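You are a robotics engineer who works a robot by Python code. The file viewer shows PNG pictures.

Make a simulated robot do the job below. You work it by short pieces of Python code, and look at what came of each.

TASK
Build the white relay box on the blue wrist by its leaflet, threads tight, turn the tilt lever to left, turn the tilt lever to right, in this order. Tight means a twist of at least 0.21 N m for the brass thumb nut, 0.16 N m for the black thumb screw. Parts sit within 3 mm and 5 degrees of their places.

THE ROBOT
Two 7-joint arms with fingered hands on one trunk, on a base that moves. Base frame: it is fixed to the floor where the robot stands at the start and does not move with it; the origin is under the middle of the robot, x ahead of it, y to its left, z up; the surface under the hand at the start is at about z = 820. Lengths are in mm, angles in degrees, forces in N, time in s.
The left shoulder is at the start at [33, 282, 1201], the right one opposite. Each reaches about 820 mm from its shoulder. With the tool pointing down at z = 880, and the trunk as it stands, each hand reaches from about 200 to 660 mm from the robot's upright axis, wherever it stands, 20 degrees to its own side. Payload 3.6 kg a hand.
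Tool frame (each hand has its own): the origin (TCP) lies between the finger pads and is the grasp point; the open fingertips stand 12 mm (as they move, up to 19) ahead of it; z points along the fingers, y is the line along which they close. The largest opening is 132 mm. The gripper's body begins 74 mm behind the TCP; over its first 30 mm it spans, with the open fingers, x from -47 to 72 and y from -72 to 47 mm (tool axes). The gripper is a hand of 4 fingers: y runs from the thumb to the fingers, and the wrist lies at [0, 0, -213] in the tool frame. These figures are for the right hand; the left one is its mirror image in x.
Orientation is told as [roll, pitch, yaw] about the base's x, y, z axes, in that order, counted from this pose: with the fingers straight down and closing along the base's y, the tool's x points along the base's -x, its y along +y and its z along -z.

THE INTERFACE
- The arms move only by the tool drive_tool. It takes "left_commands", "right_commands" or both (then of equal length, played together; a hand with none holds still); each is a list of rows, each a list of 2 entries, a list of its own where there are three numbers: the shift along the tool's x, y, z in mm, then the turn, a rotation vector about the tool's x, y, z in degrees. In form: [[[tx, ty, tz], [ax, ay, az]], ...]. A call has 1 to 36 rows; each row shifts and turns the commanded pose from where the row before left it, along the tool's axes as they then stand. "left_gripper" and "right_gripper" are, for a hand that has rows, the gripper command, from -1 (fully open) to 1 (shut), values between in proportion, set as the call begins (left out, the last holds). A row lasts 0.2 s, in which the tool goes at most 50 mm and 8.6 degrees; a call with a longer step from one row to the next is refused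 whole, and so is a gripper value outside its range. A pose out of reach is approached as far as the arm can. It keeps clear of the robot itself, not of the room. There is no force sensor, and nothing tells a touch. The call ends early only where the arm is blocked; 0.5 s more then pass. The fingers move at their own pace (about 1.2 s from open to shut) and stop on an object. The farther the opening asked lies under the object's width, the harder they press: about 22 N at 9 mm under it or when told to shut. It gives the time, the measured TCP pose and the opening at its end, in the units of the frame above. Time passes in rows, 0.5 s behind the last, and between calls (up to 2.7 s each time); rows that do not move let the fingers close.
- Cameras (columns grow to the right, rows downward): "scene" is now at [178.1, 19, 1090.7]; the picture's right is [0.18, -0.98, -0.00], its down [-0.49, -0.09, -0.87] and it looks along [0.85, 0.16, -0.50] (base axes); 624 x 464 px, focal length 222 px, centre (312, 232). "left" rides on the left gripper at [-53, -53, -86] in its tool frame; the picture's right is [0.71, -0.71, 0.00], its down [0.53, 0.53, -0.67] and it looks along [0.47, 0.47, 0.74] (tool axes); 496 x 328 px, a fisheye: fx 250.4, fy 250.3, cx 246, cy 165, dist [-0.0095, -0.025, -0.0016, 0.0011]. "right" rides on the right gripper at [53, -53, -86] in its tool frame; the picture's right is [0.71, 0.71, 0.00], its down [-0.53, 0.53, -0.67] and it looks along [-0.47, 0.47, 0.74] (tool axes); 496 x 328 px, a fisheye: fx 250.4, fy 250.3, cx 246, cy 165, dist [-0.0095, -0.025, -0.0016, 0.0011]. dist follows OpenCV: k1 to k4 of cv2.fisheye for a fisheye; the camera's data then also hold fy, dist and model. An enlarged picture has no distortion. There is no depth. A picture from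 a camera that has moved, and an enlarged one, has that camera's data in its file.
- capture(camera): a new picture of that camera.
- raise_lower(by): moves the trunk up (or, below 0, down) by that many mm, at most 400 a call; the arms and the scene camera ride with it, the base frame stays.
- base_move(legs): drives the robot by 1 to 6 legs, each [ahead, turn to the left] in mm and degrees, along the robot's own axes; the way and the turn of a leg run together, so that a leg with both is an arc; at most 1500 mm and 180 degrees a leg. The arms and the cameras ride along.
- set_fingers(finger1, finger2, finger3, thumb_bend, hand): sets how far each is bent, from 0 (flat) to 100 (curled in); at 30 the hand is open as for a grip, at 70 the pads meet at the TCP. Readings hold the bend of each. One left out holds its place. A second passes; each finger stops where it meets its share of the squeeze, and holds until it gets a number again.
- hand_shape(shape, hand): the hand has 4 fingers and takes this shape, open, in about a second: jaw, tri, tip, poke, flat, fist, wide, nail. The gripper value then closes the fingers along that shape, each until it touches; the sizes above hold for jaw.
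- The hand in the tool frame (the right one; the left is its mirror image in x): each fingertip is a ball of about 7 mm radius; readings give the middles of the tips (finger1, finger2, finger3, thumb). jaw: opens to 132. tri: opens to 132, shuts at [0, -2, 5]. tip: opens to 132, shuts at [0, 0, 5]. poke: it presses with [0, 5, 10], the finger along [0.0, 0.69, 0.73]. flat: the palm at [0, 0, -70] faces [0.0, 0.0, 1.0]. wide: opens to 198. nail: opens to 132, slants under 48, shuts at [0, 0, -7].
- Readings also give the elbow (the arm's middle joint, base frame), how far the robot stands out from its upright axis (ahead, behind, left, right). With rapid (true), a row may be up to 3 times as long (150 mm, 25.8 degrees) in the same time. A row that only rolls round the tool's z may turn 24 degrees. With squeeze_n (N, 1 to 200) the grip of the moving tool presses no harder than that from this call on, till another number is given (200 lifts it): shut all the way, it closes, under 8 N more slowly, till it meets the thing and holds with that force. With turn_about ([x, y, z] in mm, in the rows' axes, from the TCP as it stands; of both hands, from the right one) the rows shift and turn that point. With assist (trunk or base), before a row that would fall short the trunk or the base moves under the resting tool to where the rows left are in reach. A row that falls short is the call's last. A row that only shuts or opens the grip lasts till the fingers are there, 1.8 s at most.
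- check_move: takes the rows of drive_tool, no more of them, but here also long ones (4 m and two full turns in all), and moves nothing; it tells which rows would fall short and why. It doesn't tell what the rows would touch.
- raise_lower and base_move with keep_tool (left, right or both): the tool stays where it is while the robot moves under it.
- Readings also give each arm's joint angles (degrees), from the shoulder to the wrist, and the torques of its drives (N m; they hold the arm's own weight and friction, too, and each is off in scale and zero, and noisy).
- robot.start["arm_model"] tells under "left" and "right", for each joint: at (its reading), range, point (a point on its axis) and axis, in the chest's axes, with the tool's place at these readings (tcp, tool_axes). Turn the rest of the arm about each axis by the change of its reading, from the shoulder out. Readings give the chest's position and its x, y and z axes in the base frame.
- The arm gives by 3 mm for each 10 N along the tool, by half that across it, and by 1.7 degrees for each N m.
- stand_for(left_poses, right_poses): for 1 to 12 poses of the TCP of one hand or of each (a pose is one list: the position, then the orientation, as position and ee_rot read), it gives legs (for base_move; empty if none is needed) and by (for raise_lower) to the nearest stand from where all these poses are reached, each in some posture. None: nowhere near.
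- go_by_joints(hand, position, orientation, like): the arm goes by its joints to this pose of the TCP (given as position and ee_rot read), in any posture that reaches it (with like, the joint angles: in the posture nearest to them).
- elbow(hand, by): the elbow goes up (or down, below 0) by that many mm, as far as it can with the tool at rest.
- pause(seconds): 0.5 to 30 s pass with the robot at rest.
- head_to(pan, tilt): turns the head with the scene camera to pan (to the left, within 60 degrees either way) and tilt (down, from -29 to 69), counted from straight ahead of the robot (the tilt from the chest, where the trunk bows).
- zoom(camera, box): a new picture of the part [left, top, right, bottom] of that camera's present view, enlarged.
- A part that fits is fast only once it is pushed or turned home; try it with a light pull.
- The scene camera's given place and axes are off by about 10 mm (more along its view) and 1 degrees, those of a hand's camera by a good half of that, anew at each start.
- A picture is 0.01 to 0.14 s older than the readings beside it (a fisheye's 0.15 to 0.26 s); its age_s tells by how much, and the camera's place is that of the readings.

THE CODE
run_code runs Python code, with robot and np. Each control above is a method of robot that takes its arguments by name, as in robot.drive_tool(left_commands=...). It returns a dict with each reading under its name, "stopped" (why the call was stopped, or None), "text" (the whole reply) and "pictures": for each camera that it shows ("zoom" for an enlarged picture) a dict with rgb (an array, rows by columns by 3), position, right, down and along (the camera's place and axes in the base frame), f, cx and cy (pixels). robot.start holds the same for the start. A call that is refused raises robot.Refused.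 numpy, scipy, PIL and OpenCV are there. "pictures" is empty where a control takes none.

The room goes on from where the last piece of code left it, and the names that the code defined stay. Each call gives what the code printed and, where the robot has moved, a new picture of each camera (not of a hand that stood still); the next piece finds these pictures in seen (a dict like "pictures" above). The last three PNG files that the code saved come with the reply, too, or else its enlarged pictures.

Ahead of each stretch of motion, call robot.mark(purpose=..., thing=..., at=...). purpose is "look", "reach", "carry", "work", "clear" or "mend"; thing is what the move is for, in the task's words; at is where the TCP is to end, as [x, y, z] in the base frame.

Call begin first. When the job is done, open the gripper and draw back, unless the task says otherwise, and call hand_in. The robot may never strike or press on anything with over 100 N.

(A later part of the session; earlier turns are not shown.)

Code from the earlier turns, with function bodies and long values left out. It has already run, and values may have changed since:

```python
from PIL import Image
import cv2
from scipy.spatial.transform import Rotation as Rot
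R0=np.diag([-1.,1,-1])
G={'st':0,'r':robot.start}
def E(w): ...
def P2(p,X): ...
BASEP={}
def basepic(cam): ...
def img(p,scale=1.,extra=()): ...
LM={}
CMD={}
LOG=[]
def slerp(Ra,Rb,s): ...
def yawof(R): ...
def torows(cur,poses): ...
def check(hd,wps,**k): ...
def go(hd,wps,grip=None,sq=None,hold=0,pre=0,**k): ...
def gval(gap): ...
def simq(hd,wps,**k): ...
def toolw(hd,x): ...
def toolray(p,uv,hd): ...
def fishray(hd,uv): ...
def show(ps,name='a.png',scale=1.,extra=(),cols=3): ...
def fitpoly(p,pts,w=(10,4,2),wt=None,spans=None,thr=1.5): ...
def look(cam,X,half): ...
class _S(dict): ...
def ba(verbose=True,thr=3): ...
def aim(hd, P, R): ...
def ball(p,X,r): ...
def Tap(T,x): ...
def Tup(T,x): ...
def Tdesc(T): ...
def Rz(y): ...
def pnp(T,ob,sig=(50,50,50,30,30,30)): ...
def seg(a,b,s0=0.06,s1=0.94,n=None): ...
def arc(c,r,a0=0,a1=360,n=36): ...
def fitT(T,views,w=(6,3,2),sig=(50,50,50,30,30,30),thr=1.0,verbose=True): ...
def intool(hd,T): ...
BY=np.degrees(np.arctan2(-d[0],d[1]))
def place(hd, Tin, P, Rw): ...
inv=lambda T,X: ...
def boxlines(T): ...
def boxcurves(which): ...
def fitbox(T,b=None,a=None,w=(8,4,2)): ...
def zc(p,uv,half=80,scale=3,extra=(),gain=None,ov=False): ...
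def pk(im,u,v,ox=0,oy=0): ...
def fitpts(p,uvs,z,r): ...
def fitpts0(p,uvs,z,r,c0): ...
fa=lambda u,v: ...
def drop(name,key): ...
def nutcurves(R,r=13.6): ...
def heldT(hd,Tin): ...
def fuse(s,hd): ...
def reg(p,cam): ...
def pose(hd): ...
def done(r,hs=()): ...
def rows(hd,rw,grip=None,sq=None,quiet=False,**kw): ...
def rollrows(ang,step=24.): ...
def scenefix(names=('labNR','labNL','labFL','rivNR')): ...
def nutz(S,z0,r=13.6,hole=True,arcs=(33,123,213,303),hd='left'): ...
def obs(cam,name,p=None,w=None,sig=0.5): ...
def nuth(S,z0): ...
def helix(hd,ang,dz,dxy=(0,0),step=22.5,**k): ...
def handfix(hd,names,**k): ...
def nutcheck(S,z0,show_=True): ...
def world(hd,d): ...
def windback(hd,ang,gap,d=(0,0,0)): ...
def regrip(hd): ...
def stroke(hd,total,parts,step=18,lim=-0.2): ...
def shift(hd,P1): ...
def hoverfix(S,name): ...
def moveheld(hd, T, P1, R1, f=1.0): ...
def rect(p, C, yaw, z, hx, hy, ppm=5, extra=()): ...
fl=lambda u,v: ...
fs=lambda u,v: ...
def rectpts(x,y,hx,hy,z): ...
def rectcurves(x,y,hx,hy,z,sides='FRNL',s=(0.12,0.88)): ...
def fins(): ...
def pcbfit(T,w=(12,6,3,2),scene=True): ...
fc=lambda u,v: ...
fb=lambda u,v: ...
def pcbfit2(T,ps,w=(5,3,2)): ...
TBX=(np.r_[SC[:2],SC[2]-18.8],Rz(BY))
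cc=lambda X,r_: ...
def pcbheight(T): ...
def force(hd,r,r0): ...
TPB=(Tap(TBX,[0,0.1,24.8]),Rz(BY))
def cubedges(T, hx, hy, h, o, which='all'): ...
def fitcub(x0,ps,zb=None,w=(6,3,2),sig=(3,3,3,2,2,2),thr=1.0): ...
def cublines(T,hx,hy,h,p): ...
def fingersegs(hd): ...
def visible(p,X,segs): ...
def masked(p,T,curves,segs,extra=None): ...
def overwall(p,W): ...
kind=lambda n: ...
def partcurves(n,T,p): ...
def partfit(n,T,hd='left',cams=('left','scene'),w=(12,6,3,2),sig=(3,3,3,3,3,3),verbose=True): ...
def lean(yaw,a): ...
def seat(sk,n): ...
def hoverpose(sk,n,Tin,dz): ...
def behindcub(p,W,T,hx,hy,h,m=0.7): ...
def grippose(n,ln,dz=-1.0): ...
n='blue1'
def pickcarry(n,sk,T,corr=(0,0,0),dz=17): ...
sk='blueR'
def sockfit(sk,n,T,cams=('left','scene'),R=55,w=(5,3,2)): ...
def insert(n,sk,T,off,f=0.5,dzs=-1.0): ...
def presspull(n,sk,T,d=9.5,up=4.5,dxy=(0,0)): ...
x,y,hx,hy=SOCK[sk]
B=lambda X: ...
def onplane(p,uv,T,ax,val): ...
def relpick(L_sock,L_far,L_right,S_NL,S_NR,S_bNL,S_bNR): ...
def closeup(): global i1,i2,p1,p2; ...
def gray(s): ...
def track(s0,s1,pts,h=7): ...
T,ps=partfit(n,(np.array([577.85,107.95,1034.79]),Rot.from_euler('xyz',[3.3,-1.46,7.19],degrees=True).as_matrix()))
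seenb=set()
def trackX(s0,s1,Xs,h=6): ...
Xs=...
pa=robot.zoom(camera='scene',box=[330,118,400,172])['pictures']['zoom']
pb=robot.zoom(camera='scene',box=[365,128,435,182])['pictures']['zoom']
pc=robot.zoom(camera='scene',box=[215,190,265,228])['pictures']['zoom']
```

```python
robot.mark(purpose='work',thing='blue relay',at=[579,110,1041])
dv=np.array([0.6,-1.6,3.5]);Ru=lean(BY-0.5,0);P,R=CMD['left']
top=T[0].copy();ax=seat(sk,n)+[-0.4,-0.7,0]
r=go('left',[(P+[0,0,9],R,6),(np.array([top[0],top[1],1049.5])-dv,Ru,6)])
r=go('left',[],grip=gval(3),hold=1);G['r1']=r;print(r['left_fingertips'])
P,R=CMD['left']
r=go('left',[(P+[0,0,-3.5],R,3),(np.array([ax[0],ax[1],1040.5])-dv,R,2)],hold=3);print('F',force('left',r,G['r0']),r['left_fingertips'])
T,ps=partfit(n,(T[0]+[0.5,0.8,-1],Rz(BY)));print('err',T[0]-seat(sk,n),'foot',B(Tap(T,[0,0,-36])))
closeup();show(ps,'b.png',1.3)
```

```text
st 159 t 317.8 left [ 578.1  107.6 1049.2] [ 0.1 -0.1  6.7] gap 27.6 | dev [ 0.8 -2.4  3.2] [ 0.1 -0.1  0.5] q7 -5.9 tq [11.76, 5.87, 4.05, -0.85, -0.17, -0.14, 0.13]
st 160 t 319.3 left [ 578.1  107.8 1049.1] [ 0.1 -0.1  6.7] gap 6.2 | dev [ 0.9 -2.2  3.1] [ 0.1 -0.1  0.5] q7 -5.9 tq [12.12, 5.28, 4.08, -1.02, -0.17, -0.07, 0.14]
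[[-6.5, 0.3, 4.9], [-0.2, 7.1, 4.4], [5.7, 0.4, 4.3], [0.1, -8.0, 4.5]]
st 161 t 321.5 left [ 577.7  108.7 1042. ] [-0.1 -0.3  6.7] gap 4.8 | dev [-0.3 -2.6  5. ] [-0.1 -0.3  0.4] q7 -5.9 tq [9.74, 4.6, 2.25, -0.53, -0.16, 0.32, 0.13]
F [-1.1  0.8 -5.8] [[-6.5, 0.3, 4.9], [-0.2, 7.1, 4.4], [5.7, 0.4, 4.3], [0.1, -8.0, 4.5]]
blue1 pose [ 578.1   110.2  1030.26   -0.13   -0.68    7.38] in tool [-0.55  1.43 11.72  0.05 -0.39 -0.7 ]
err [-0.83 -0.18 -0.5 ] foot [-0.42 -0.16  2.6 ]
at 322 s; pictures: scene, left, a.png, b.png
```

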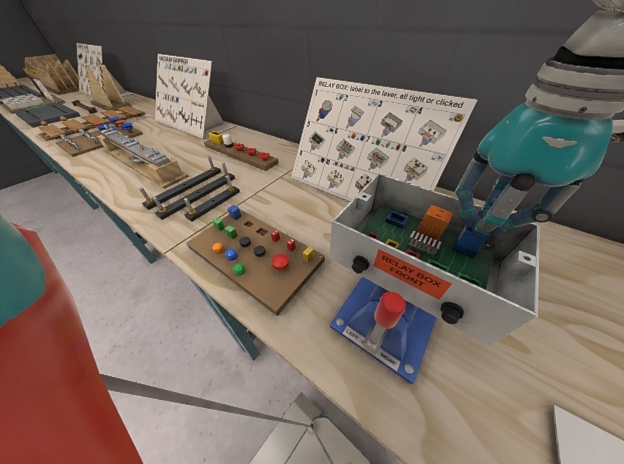

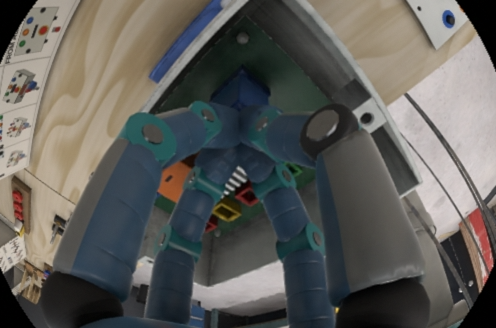

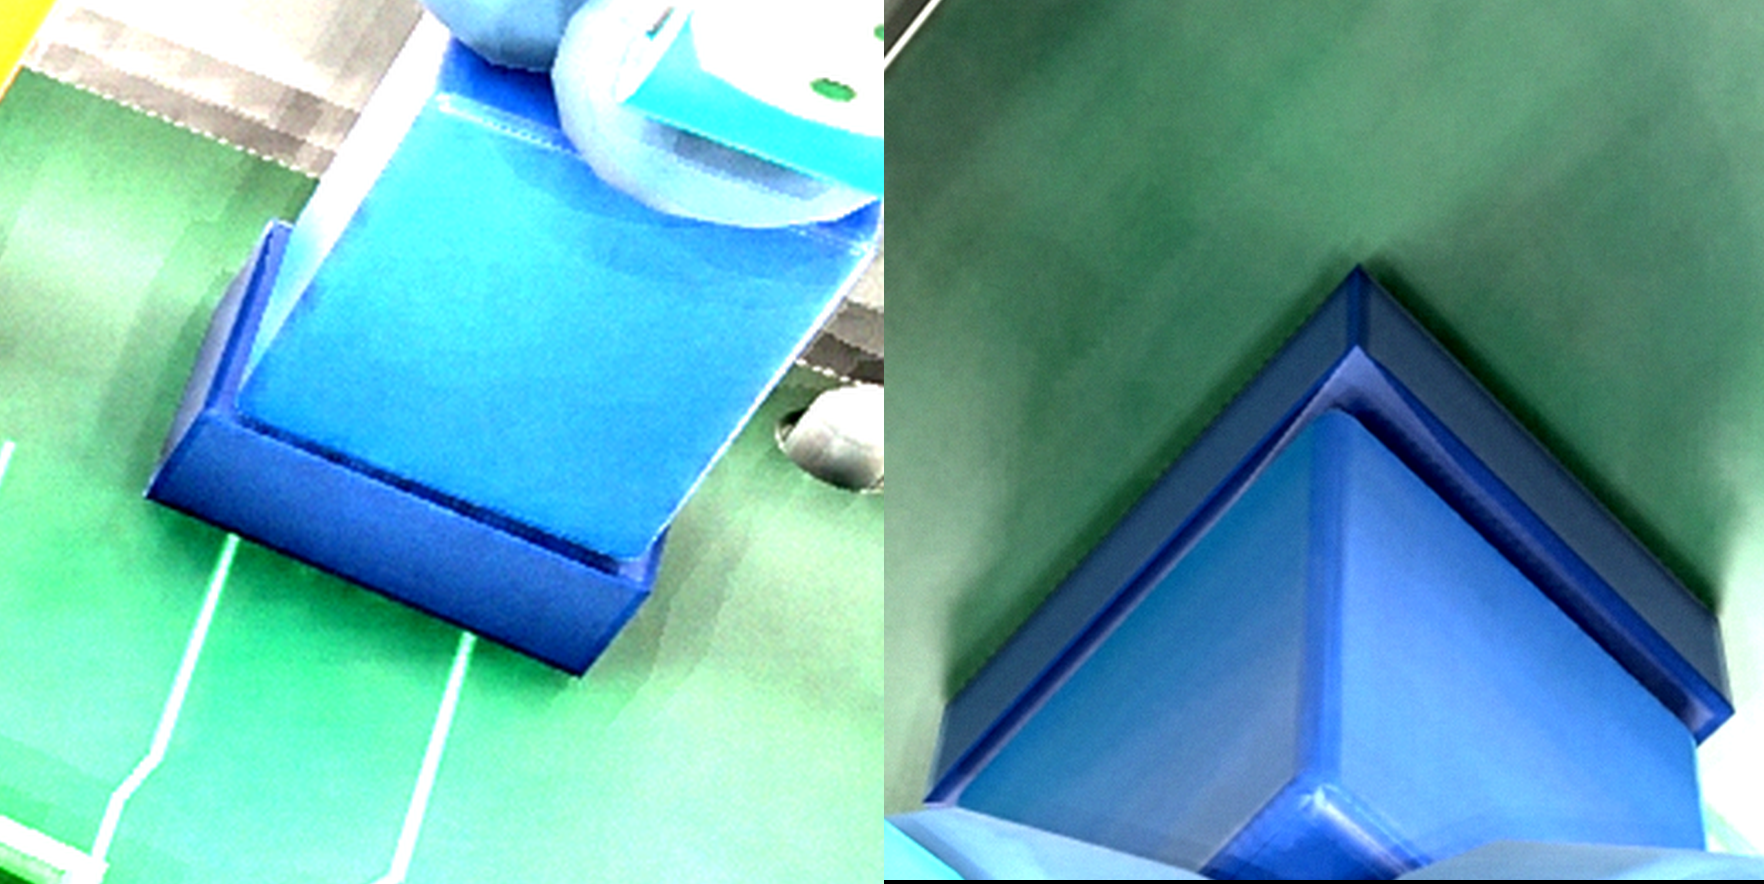

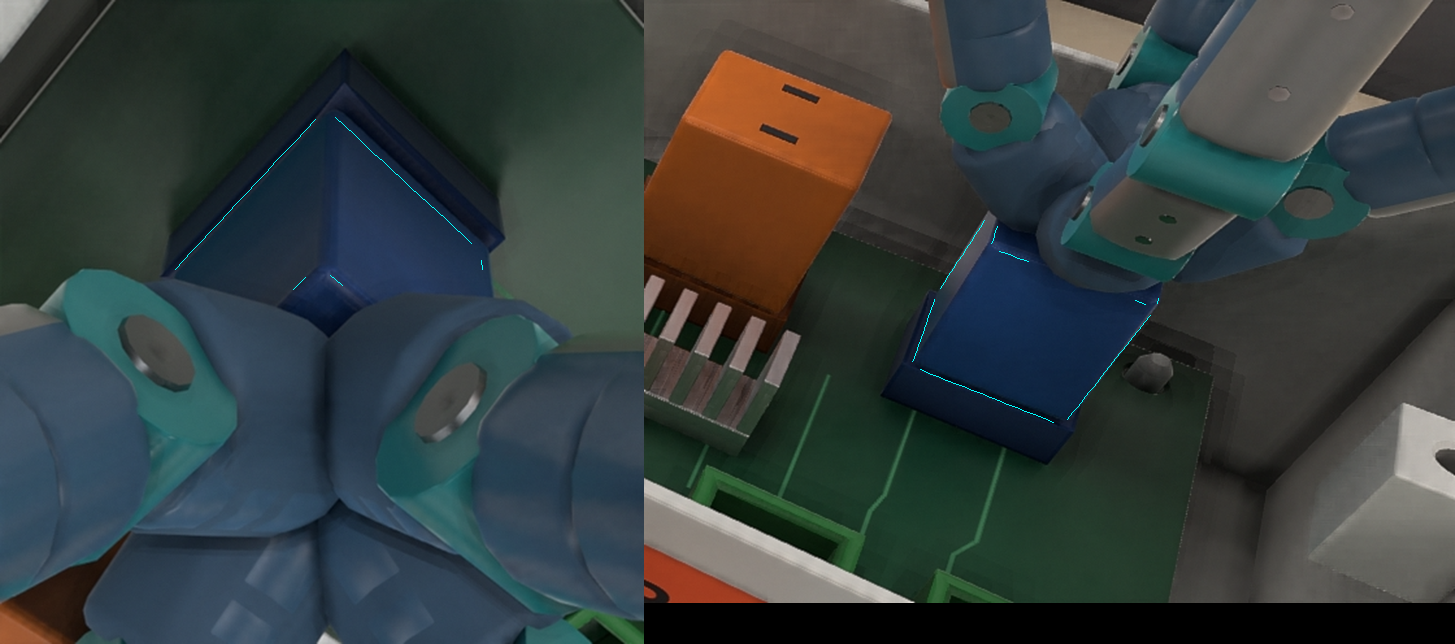

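```python
X=Tap(TPB,[x-8,y,15])
show([zc(BASEP[(s,'scene')],P2(BASEP[(s,'scene')],X),22,10,gain=(1,90)) for s in(158,159,160,161)],'c.png',cols=4)
P,R=CMD['left']
r=go('left',[(P+[0.8,1.0,-7.5],R,3)],hold=1);print('F',force('left',r,G['r1']),r['left_fingertips'])
r=go('left',[(P+[0.5,1.0,5],R,6)],hold=3);print('F',force('left',r,G['r1']))
T,ps=partfit(n,T);print('err',T[0]-seat(sk,n),'foot',B(Tap(T,[0,0,-36])))
closeup()
```

```text
Traceback (most recent call last):
  File "code153", line 2, in <module>
    show([zc(BASEP[(s,'scene')],P2(BASEP[(s,'scene')],X),22,10,gain=(1,90)) for s in(158,159,160,161)],'c.png',cols=4)
             ~~~~~^^^^^^^^^^^^^
KeyError: (159, 'scene')
at 322 s; pictures: none, as the robot has not moved
```

```python
X=Tap(TPB,[x+8,y-8,15])
show([zc(BASEP[(s,'left')],(240,95),45,5,gain=(1,95)) for s in(158,159,160,161) if (s,'left') in BASEP],'c.png',cols=4)
P,R=CMD['left']
r=go('left',[(P+[0.8,1.0,-7.0],R,3)],hold=1);print('F',force('left',r,G['r1']),r['left_fingertips'])
r=go('left',[(P+[0.5,1.0,5],R,6)],hold=3);print('F',force('left',r,G['r1']))
T,ps=partfit(n,T);print('err',T[0]-seat(sk,n),'foot',B(Tap(T,[0,0,-36])))
closeup()
```

```text
st 162 t 322.8 left [ 578.6  108.2 1041. ] [-0.3 -0.5  6.7] gap 5.3 | dev [-0.2 -4.1 11. ] [-0.2 -0.5  0.4] q7 -6.1 tq [5.91, 4.05, -0.08, -0.34, -0.26, 0.44, 0.11]
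F [ -0.6   1.8 -14.2] [[-6.5, 0.3, 4.9], [0.3, 7.9, 3.9], [5.7, 0.4, 4.3], [0.1, -8.0, 4.5]]
st 163 t 324.3 left [ 579.4  109.4 1045. ] [ 0.1 -0.2  6.8] gap 2.4 | dev [ 1.  -2.9  3. ] [ 0.2 -0.1  0.5] q7 -6.1 tq [12.09, 5.34, 4.16, -0.83, -0.18, -0.03, 0.11]
F [-0.2  0.1  0.2]
blue1 pose [ 579.3   109.57 1029.6     0.79    0.15    8.59] in tool [ 0.16  0.13 15.39 -0.65  0.32 -1.79]
err [ 0.37 -0.8  -1.17] foot [ 0.17 -0.34  1.94]
at 324 s; pictures: scene, c.png, a.png
```

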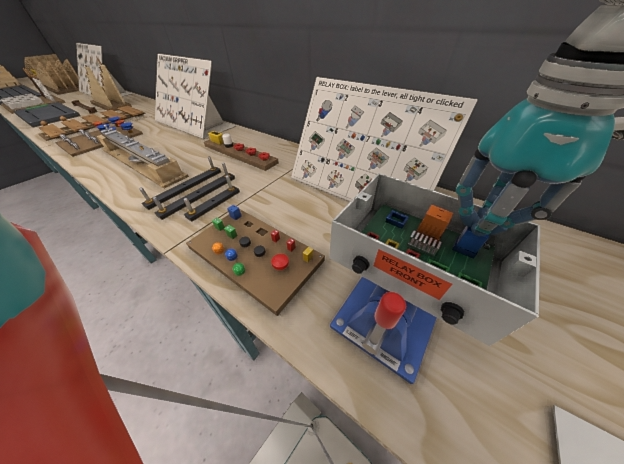

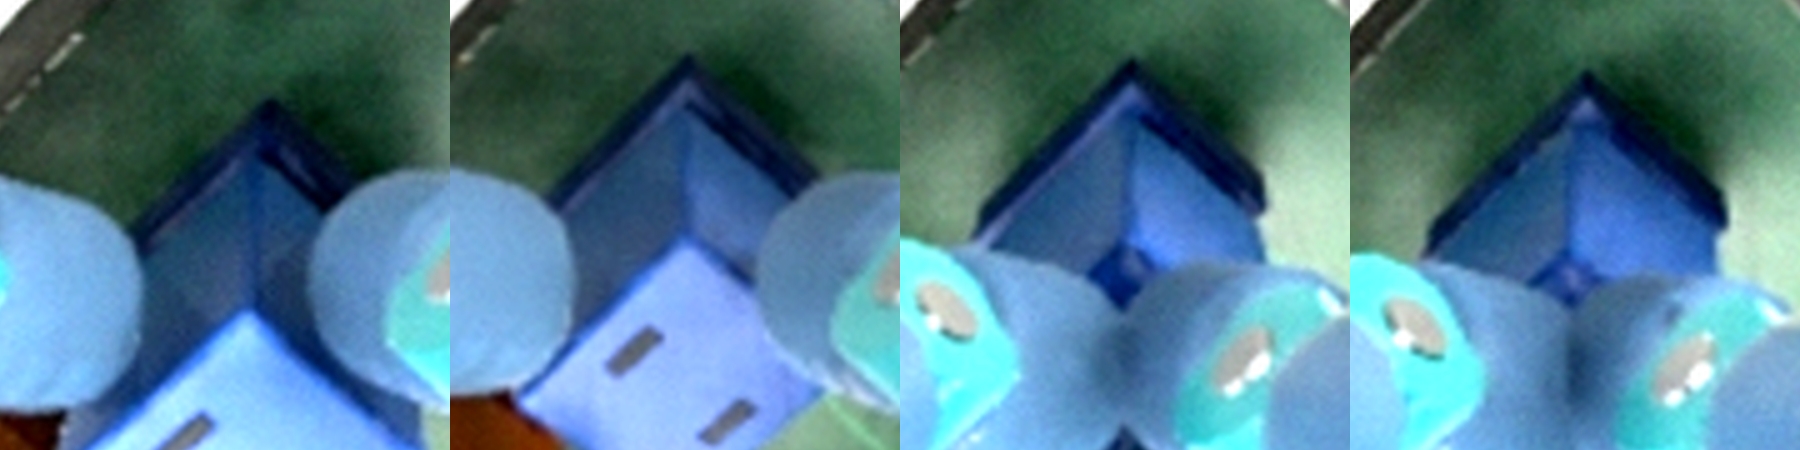

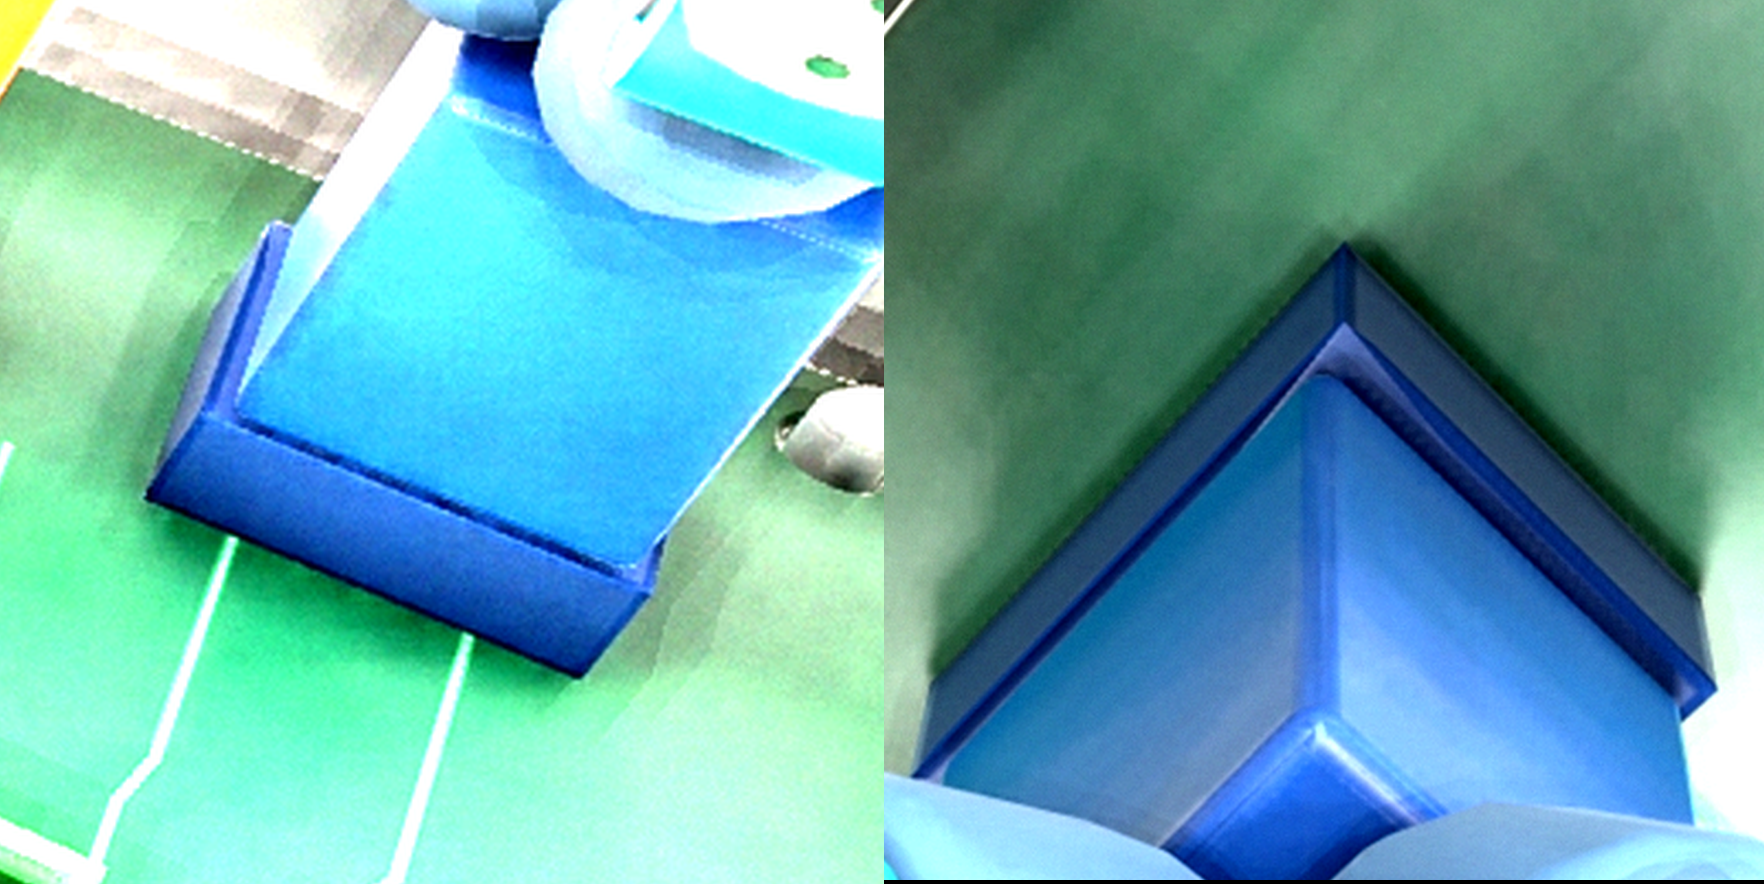

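```python
def tilt2(roll,pitch,yaw=None): return Rz(BY-0.5 if yaw is None else yaw)@E([roll,0,0])@E([0,pitch,0])@R0
top=np.array([579.0,109.6,1029.6]);dv=np.array([0.7,-2.3,3.3]);Rt=tilt2(8,-8)
Pt=top+[-0.7,-0.7,-4.0]-Rt@[0,0,5.]-dv
P,R=CMD['left']
r=go('left',[(Pt+[0,0,15],Rt,4),(Pt,Rt,5)],w=4,grip=gval(25.5),hold=2);print('F',force('left',r,G['r1']),r['left_fingertips'])
T,ps=partfit(n,(top,Rz(BY)));print('err',T[0]-seat(sk,n))
show(ps,'b.png',1.3)
```

```text
st 164 t 326.2 left [ 575.6  108.5 1028.7] [ 8.2 -7.9  5.7] gap 26.1 | dev [-1.4 -2.   1.5] [0.1 0.  0.6] q7 3.2 tq [11.3, 5.07, 3.61, -1.53, -0.24, -0.03, 0.09]
F [ 0.7  0.3 -2.2] [[-19.2, 0.1, 4.8], [0.0, 18.8, 5.0], [19.4, 0.0, 5.2], [0.1, -20.3, 5.6]]
blue1 pose [ 577.93  109.24 1030.51    1.74   -0.94    7.06] in tool [-2.63  0.72 -1.37  6.34  7.07 -0.34]
err [-1.   -1.14 -0.26]
at 326 s; pictures: scene, left, b.png
```

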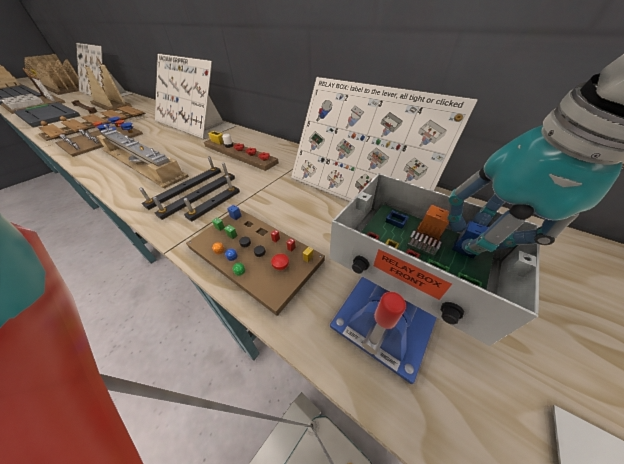

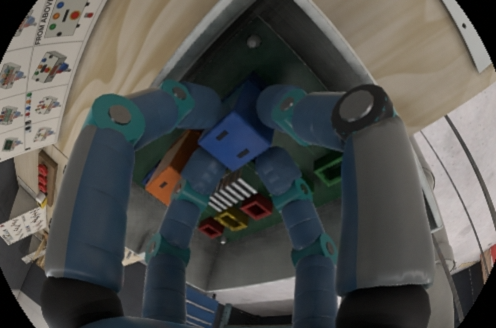

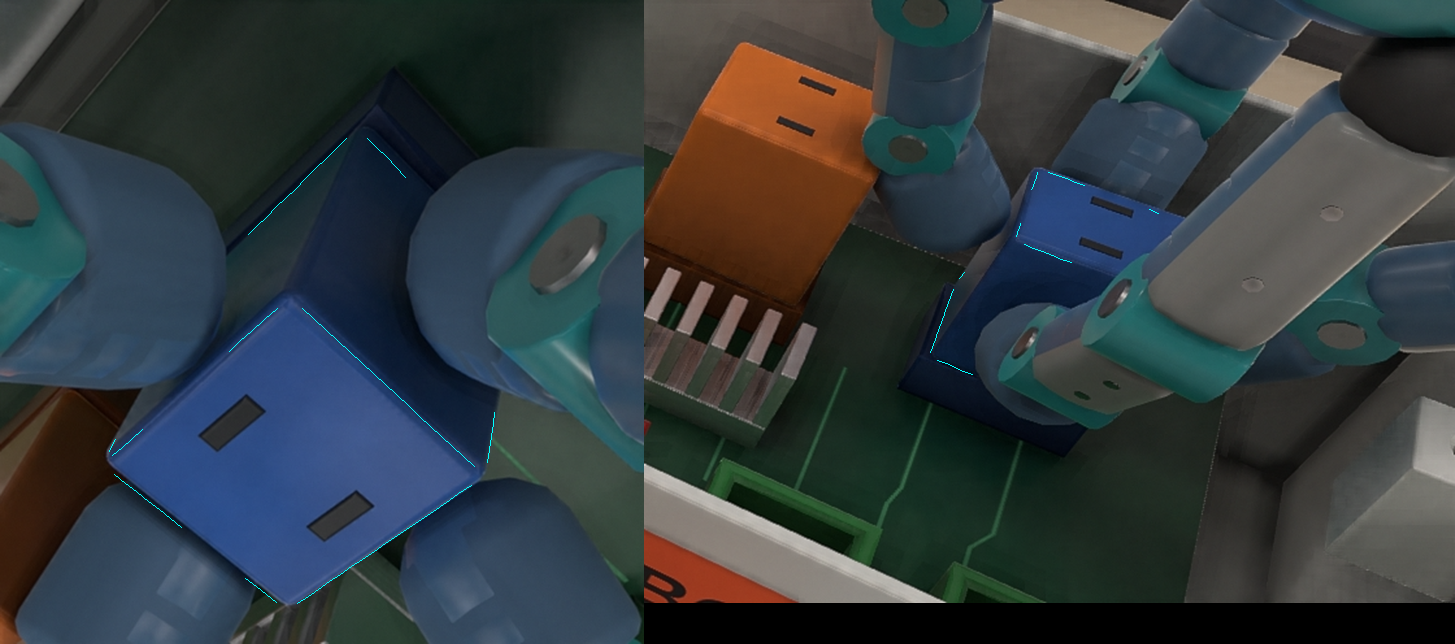

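```python
P,R=CMD['left']
r=go('left',[(P+[1.3,0,0],R)],grip=1,hold=1);G['r1']=r
Ta,ps=partfit(n,T)
r=go('left',[(P+[1.3,0,4.5],R,3)],hold=3);print('F',force('left',r,G['r1']),r['left_fingertips'])
T,ps=partfit(n,Ta);print('err',T[0]-seat(sk,n),T[0]-Ta[0])
closeup()
```

```text
st 165 t 327.1 left [ 577.1  109.4 1028.2] [ 8.1 -7.8  5.7] gap 18.6 | dev [-1.2 -1.   1. ] [0.1 0.1 0.6] q7 2.8 tq [11.9, 6.59, 3.86, -2.03, -0.56, 0.22, 0.13]
blue1 pose [ 578.67  109.6  1029.84    0.78   -0.69    7.27] in tool [-1.77  0.25 -1.39  7.21  7.24 -0.56]
st 166 t 328.2 left [ 578.5  109.9 1032.1] [ 8.2 -7.9  5.8] gap 19.0 | dev [ 0.2 -0.5  0.4] [0.1 0.  0.6] q7 2.7 tq [12.79, 5.74, 4.15, -1.93, -0.56, -0.11, 0.1]
F [-0.  -1.7  0.8] [[-15.2, -0.2, 4.7], [-0.2, 14.9, 5.4], [12.9, 0.5, 5.2], [-0.1, -15.8, 5.4]]
blue1 pose [ 578.53  110.74 1030.85   -2.97   -1.48    8.33] in tool [ 0.09  0.63  1.4  10.86  6.71 -1.65]
err [-0.4   0.36  0.08] [-0.14  1.13  1.  ]
at 328 s; pictures: scene, left, a.png
```

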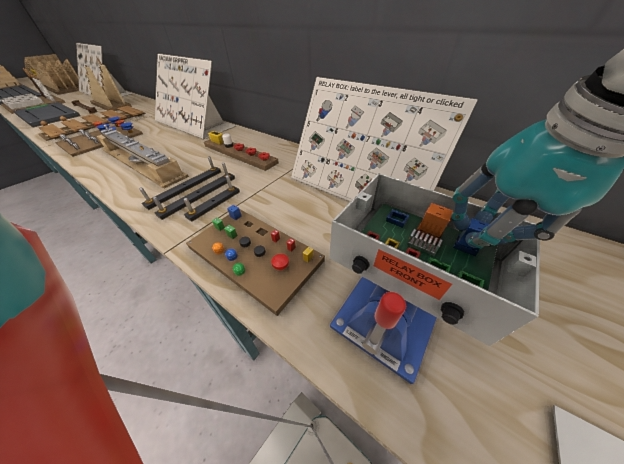

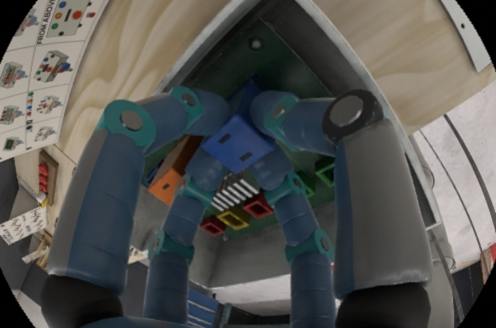

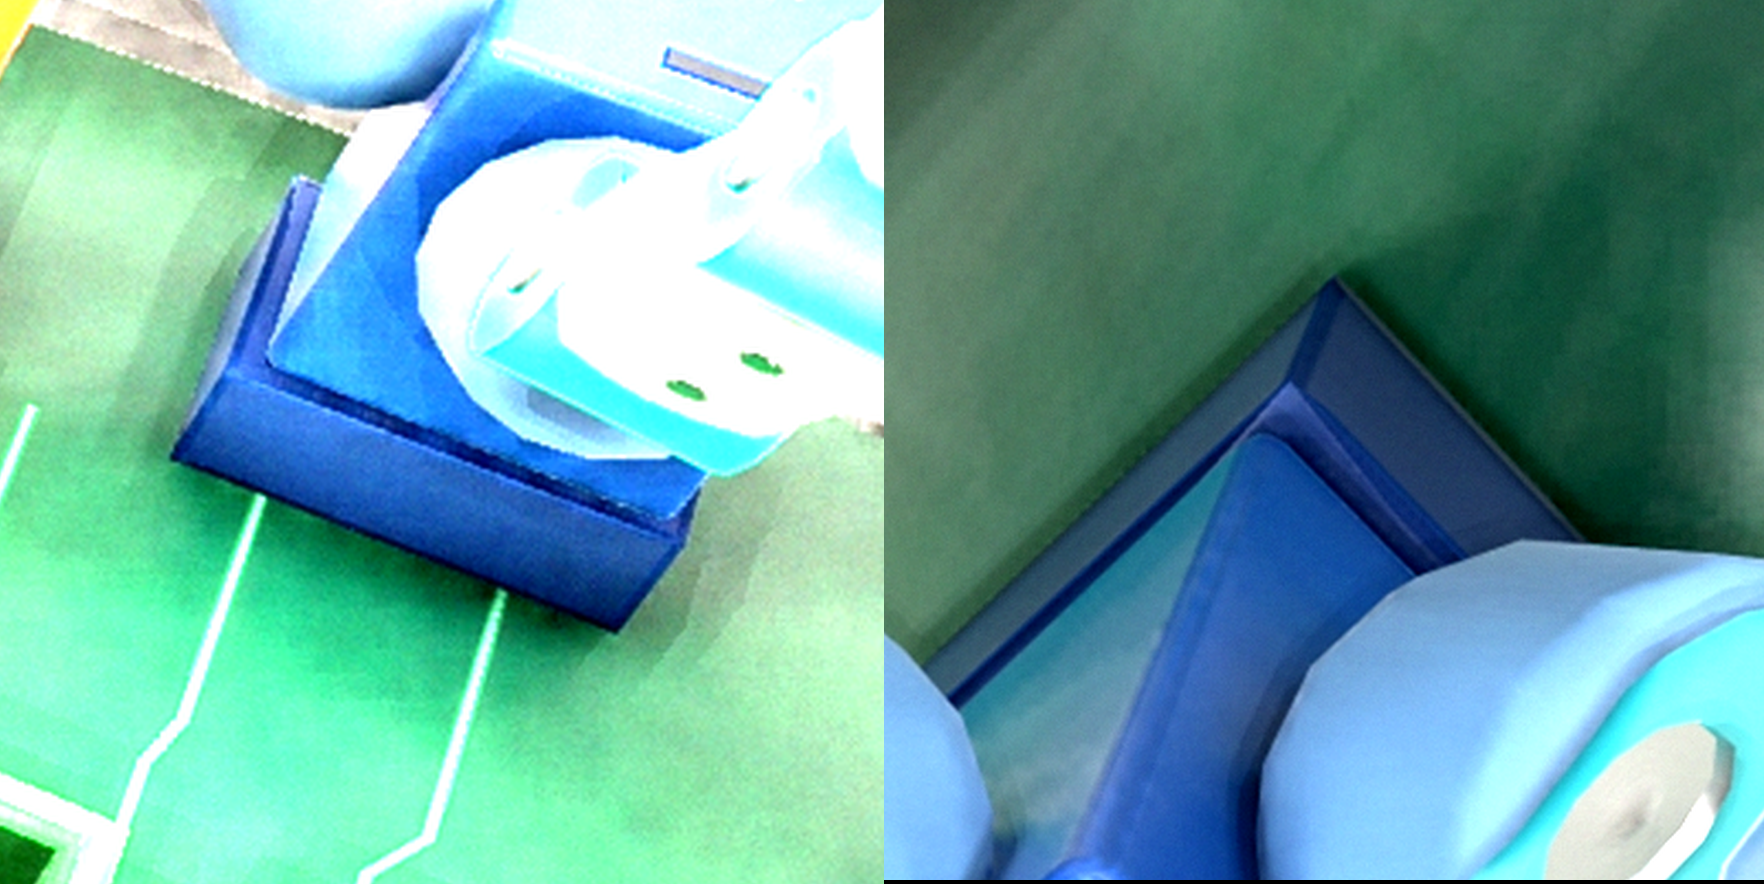

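```python
print([k for k in BASEP if k[1]=='scene'][-6:])
a=BASEP[(165,'scene')] if (165,'scene') in BASEP else BASEP[(164,'scene')];b=BASEP[(166,'scene')]
A=np.asarray(a['rgb']).astype(float);Bb=np.asarray(b['rgb']).astype(float)
ov=np.stack([A.mean(2),Bb.mean(2),Bb.mean(2)],-1)[160:390,320:560]
Image.fromarray(np.clip(ov*1.3,0,255).astype(np.uint8)).resize((240*5,230*5),Image.LANCZOS).save('a.png')
for l in LOG[-5:]: print(l['time_s'],l['left_position'],l['left_joint torques'],l['chest position'],l['head pan, tilt'])
pz=robot.zoom(camera='scene',box=[320,230,480,390])['pictures']['zoom'];show([img(pz,2)],'b.png')
```

```text
[(158, 'scene'), (161, 'scene'), (163, 'scene'), (164, 'scene'), (165, 'scene'), (166, 'scene')]
322.8 [577.8, 108.5, 1041.9] [5.91, 4.05, -0.08, -0.34, -0.26, 0.44, 0.11] [151.2, 61.7, 1359.2] [40.1, 45.1]
324.3 [579.7, 110.0, 1045.6] [12.09, 5.34, 4.16, -0.83, -0.18, -0.03, 0.11] [153.6, 61.7, 1359.0] [40.1, 45.1]
326.2 [575.4, 108.6, 1029.6] [11.3, 5.07, 3.61, -1.53, -0.24, -0.03, 0.09] [153.4, 61.6, 1359.0] [40.1, 45.1]
327.1 [576.6, 109.6, 1028.6] [11.9, 6.59, 3.86, -2.03, -0.56, 0.22, 0.13] [153.4, 61.6, 1359.0] [40.1, 45.1]
328.2 [577.8, 109.9, 1032.7] [12.79, 5.74, 4.15, -1.93, -0.56, -0.11, 0.1] [153.4, 61.8, 1359.0] [40.1, 45.1]
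at 328 s; pictures: a.png, b.png
```

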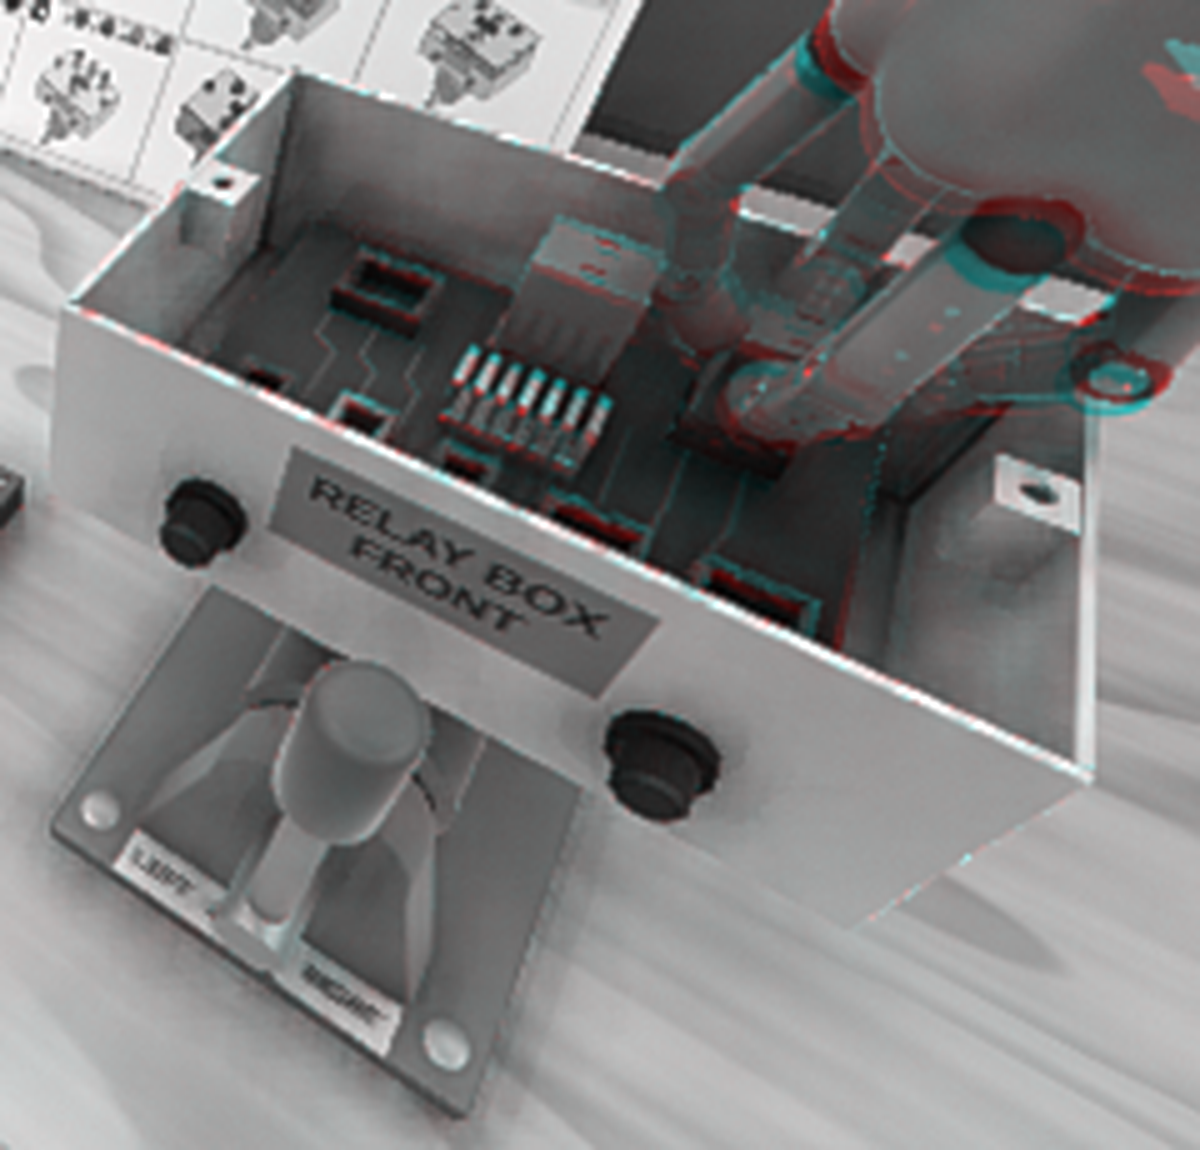

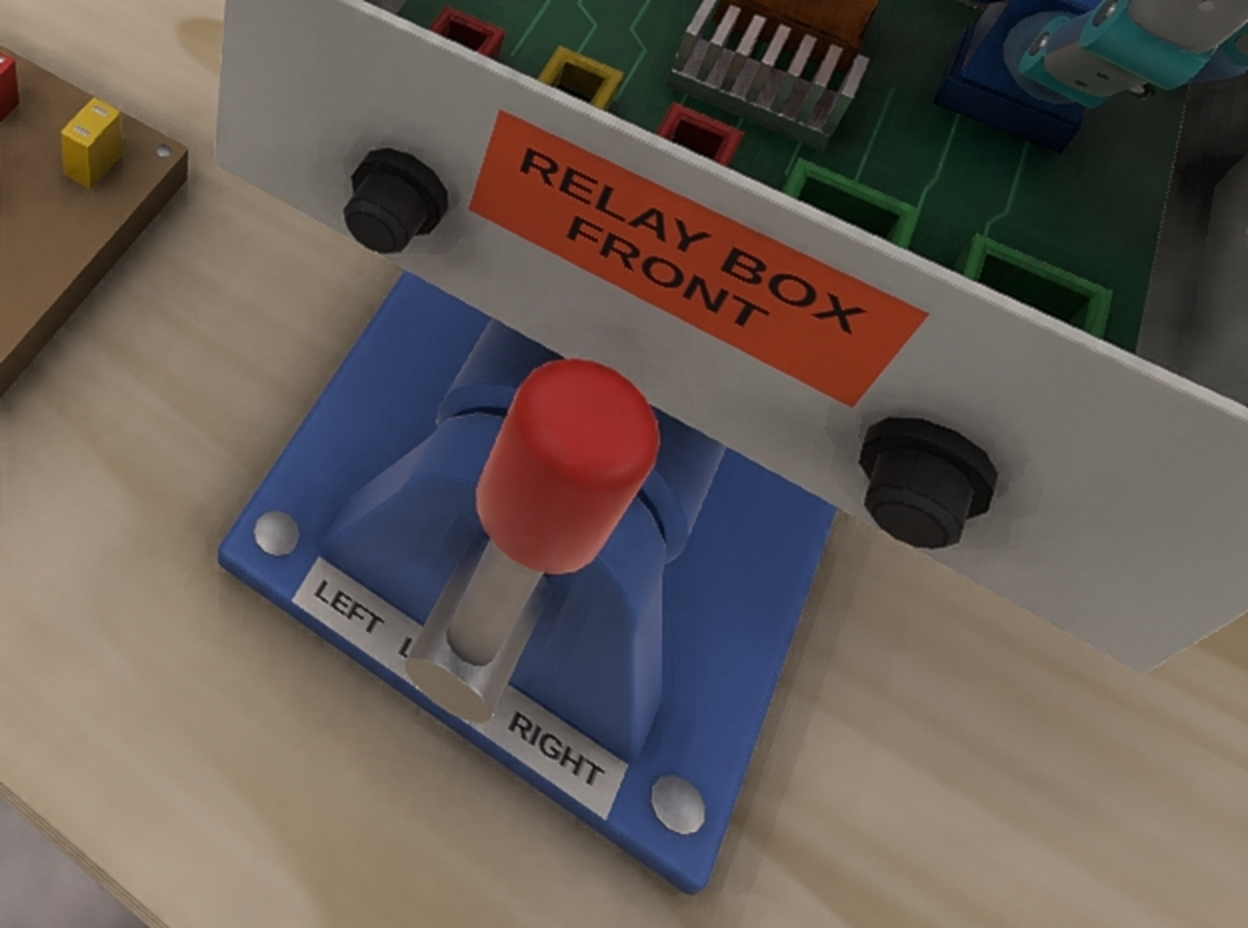

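```python
def boardtrack(s0,s1,pts,cam='scene',h=5):
    a=BASEP[(s0,cam)];b=BASEP[(s1,cam)];out={}
    g0=cv2.resize(np.asarray(a['rgb']).astype(np.float32),None,fx=8,fy=8,interpolation=cv2.INTER_CUBIC);g1=cv2.resize(np.asarray(b['rgb']).astype(np.float32),None,fx=8,fy=8,interpolation=cv2.INTER_CUBIC)
    def tr(X):
        u0=P2(a,X);u1=P2(b,X);u,v=np.round(u0*8).astype(int);U,V=np.round(u1*8).astype(int)
        m=cv2.matchTemplate(g1[V-8*h-40:V+8*h+40,U-8*h-40:U+8*h+40],g0[v-8*h:v+8*h,u-8*h:u+8*h],cv2.TM_CCOEFF_NORMED);j=np.unravel_index(m.argmax(),m.shape)
        return np.array([j[1]-40+(U-u),j[0]-40+(V-v)])/8-(u1-u0)
    ref=(tr(LM['lugR'])+tr(LM['lugL']))/2
    for k,X in pts.items():
        d=tr(X)-ref;e=P2(b,X+[0,0,1])-P2(b,X);out[k]=round(float(d@e/(e@e)),1)
    return out
BP={'blueL':Tap(TPB,[30.9,47.5,7]),'orange top':Tap(TPB,[30.9,-0.9,40]),'sink':Tap(TPB,[-1.9,0,19]),'yellow':Tap(TPB,[-22,33.5,9]),'green2':Tap(TPB,[-23,-70,9]),'green1':Tap(TPB,[-23,-16,9])}
for s in(139,140,142,145,147,148,156,158,163,164,165,166):
    if (s,'scene') in BASEP: print(s,boardtrack(145,s,BP))
ps=[look('left',LM['pinFR'],14),look('scene',LM['pinFR'],14),look('left',LM['pinNL'],14)];show(ps,'a.png',1.2)
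```

```text
139 {'blueL': -0.1, 'orange top': 4.4, 'sink': -0.7, 'yellow': 0.1, 'green2': 0.3, 'green1': 0.3}
140 {'blueL': -0.1, 'orange top': 5.9, 'sink': -1.9, 'yellow': 0.5, 'green2': 0.9, 'green1': 0.7}
142 {'blueL': 0.0, 'orange top': 4.4, 'sink': -1.2, 'yellow': 0.1, 'green2': 0.4, 'green1': 0.2}
145 {'blueL': 0.0, 'orange top': 0.0, 'sink': 0.0, 'yellow': 0.0, 'green2': 0.0, 'green1': 0.0}
147 {'blueL': 0.0, 'orange top': -0.0, 'sink': -0.2, 'yellow': -0.3, 'green2': -0.2, 'green1': -0.5}
148 {'blueL': 0.2, 'orange top': 0.1, 'sink': -0.2, 'yellow': -0.1, 'green2': -0.5, 'green1': -0.4}
156 {'blueL': 0.5, 'orange top': 0.9, 'sink': 0.5, 'yellow': 0.3, 'green2': -0.7, 'green1': -0.3}
158 {'blueL': 0.4, 'orange top': 0.9, 'sink': -0.2, 'yellow': 0.1, 'green2': -0.7, 'green1': -0.5}
163 {'blueL': 0.7, 'orange top': 1.0, 'sink': 0.5, 'yellow': 0.2, 'green2': -0.9, 'green1': -0.5}
164 {'blueL': 0.8, 'orange top': 1.0, 'sink': 0.1, 'yellow': 0.4, 'green2': -0.6, 'green1': -0.4}
165 {'blueL': 0.6, 'orange top': 1.0, 'sink': 0.6, 'yellow': 0.2, 'green2': -0.7, 'green1': -0.6}
166 {'blueL': 2.8, 'orange top': 3.8, 'sink': 2.7, 'yellow': 0.9, 'green2': -0.0, 'green1': -1.4}
shrunk
at 328 s; pictures: a.png
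```

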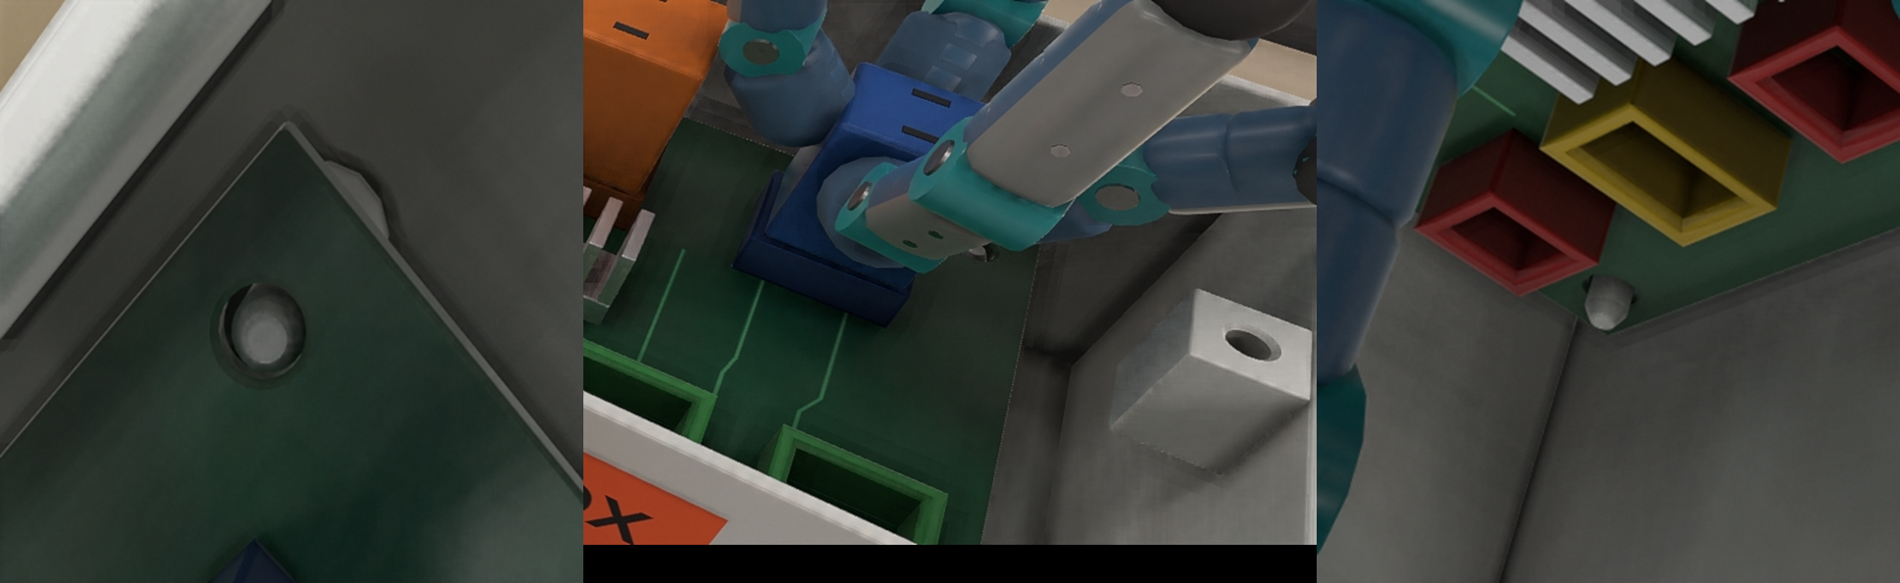

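```python
robot.mark(purpose='mend',thing='circuit board',at=[577,109,1026])
G['rf']=LOG[-3]
P,R=CMD['left'];Pn=P-[0,0,4.5]
r=go('left',[(Pn,R,3),(Pn+[0,0.5,-10],R,3)],hold=3);print('F',force('left',r,G['rf']),r['left_fingertips'])
basepic('scene');print(boardtrack(145,G['st'],BP))
closeup()
```

```text
st 167 t 330.1 left [ 577.8  108.  1027. ] [ 8.3 -8.2  5.7] gap 19.7 | dev [-0.4 -2.9  9.8] [ 0.2 -0.3  0.6] q7 2.8 tq [7.29, 2.88, 1.47, -1.13, -0.3, -1.22, 0.13]
F [  2.2  -3.4 -13.2] [[-15.2, -0.2, 4.7], [-0.2, 14.9, 5.4], [12.2, 0.1, 3.8], [-0.6, -16.1, 4.2]]
{'blueL': 0.7, 'orange top': 0.9, 'sink': -0.9, 'yellow': 0.4, 'green2': -0.6, 'green1': -0.3}
at 330 s; pictures: scene, left, a.png
```

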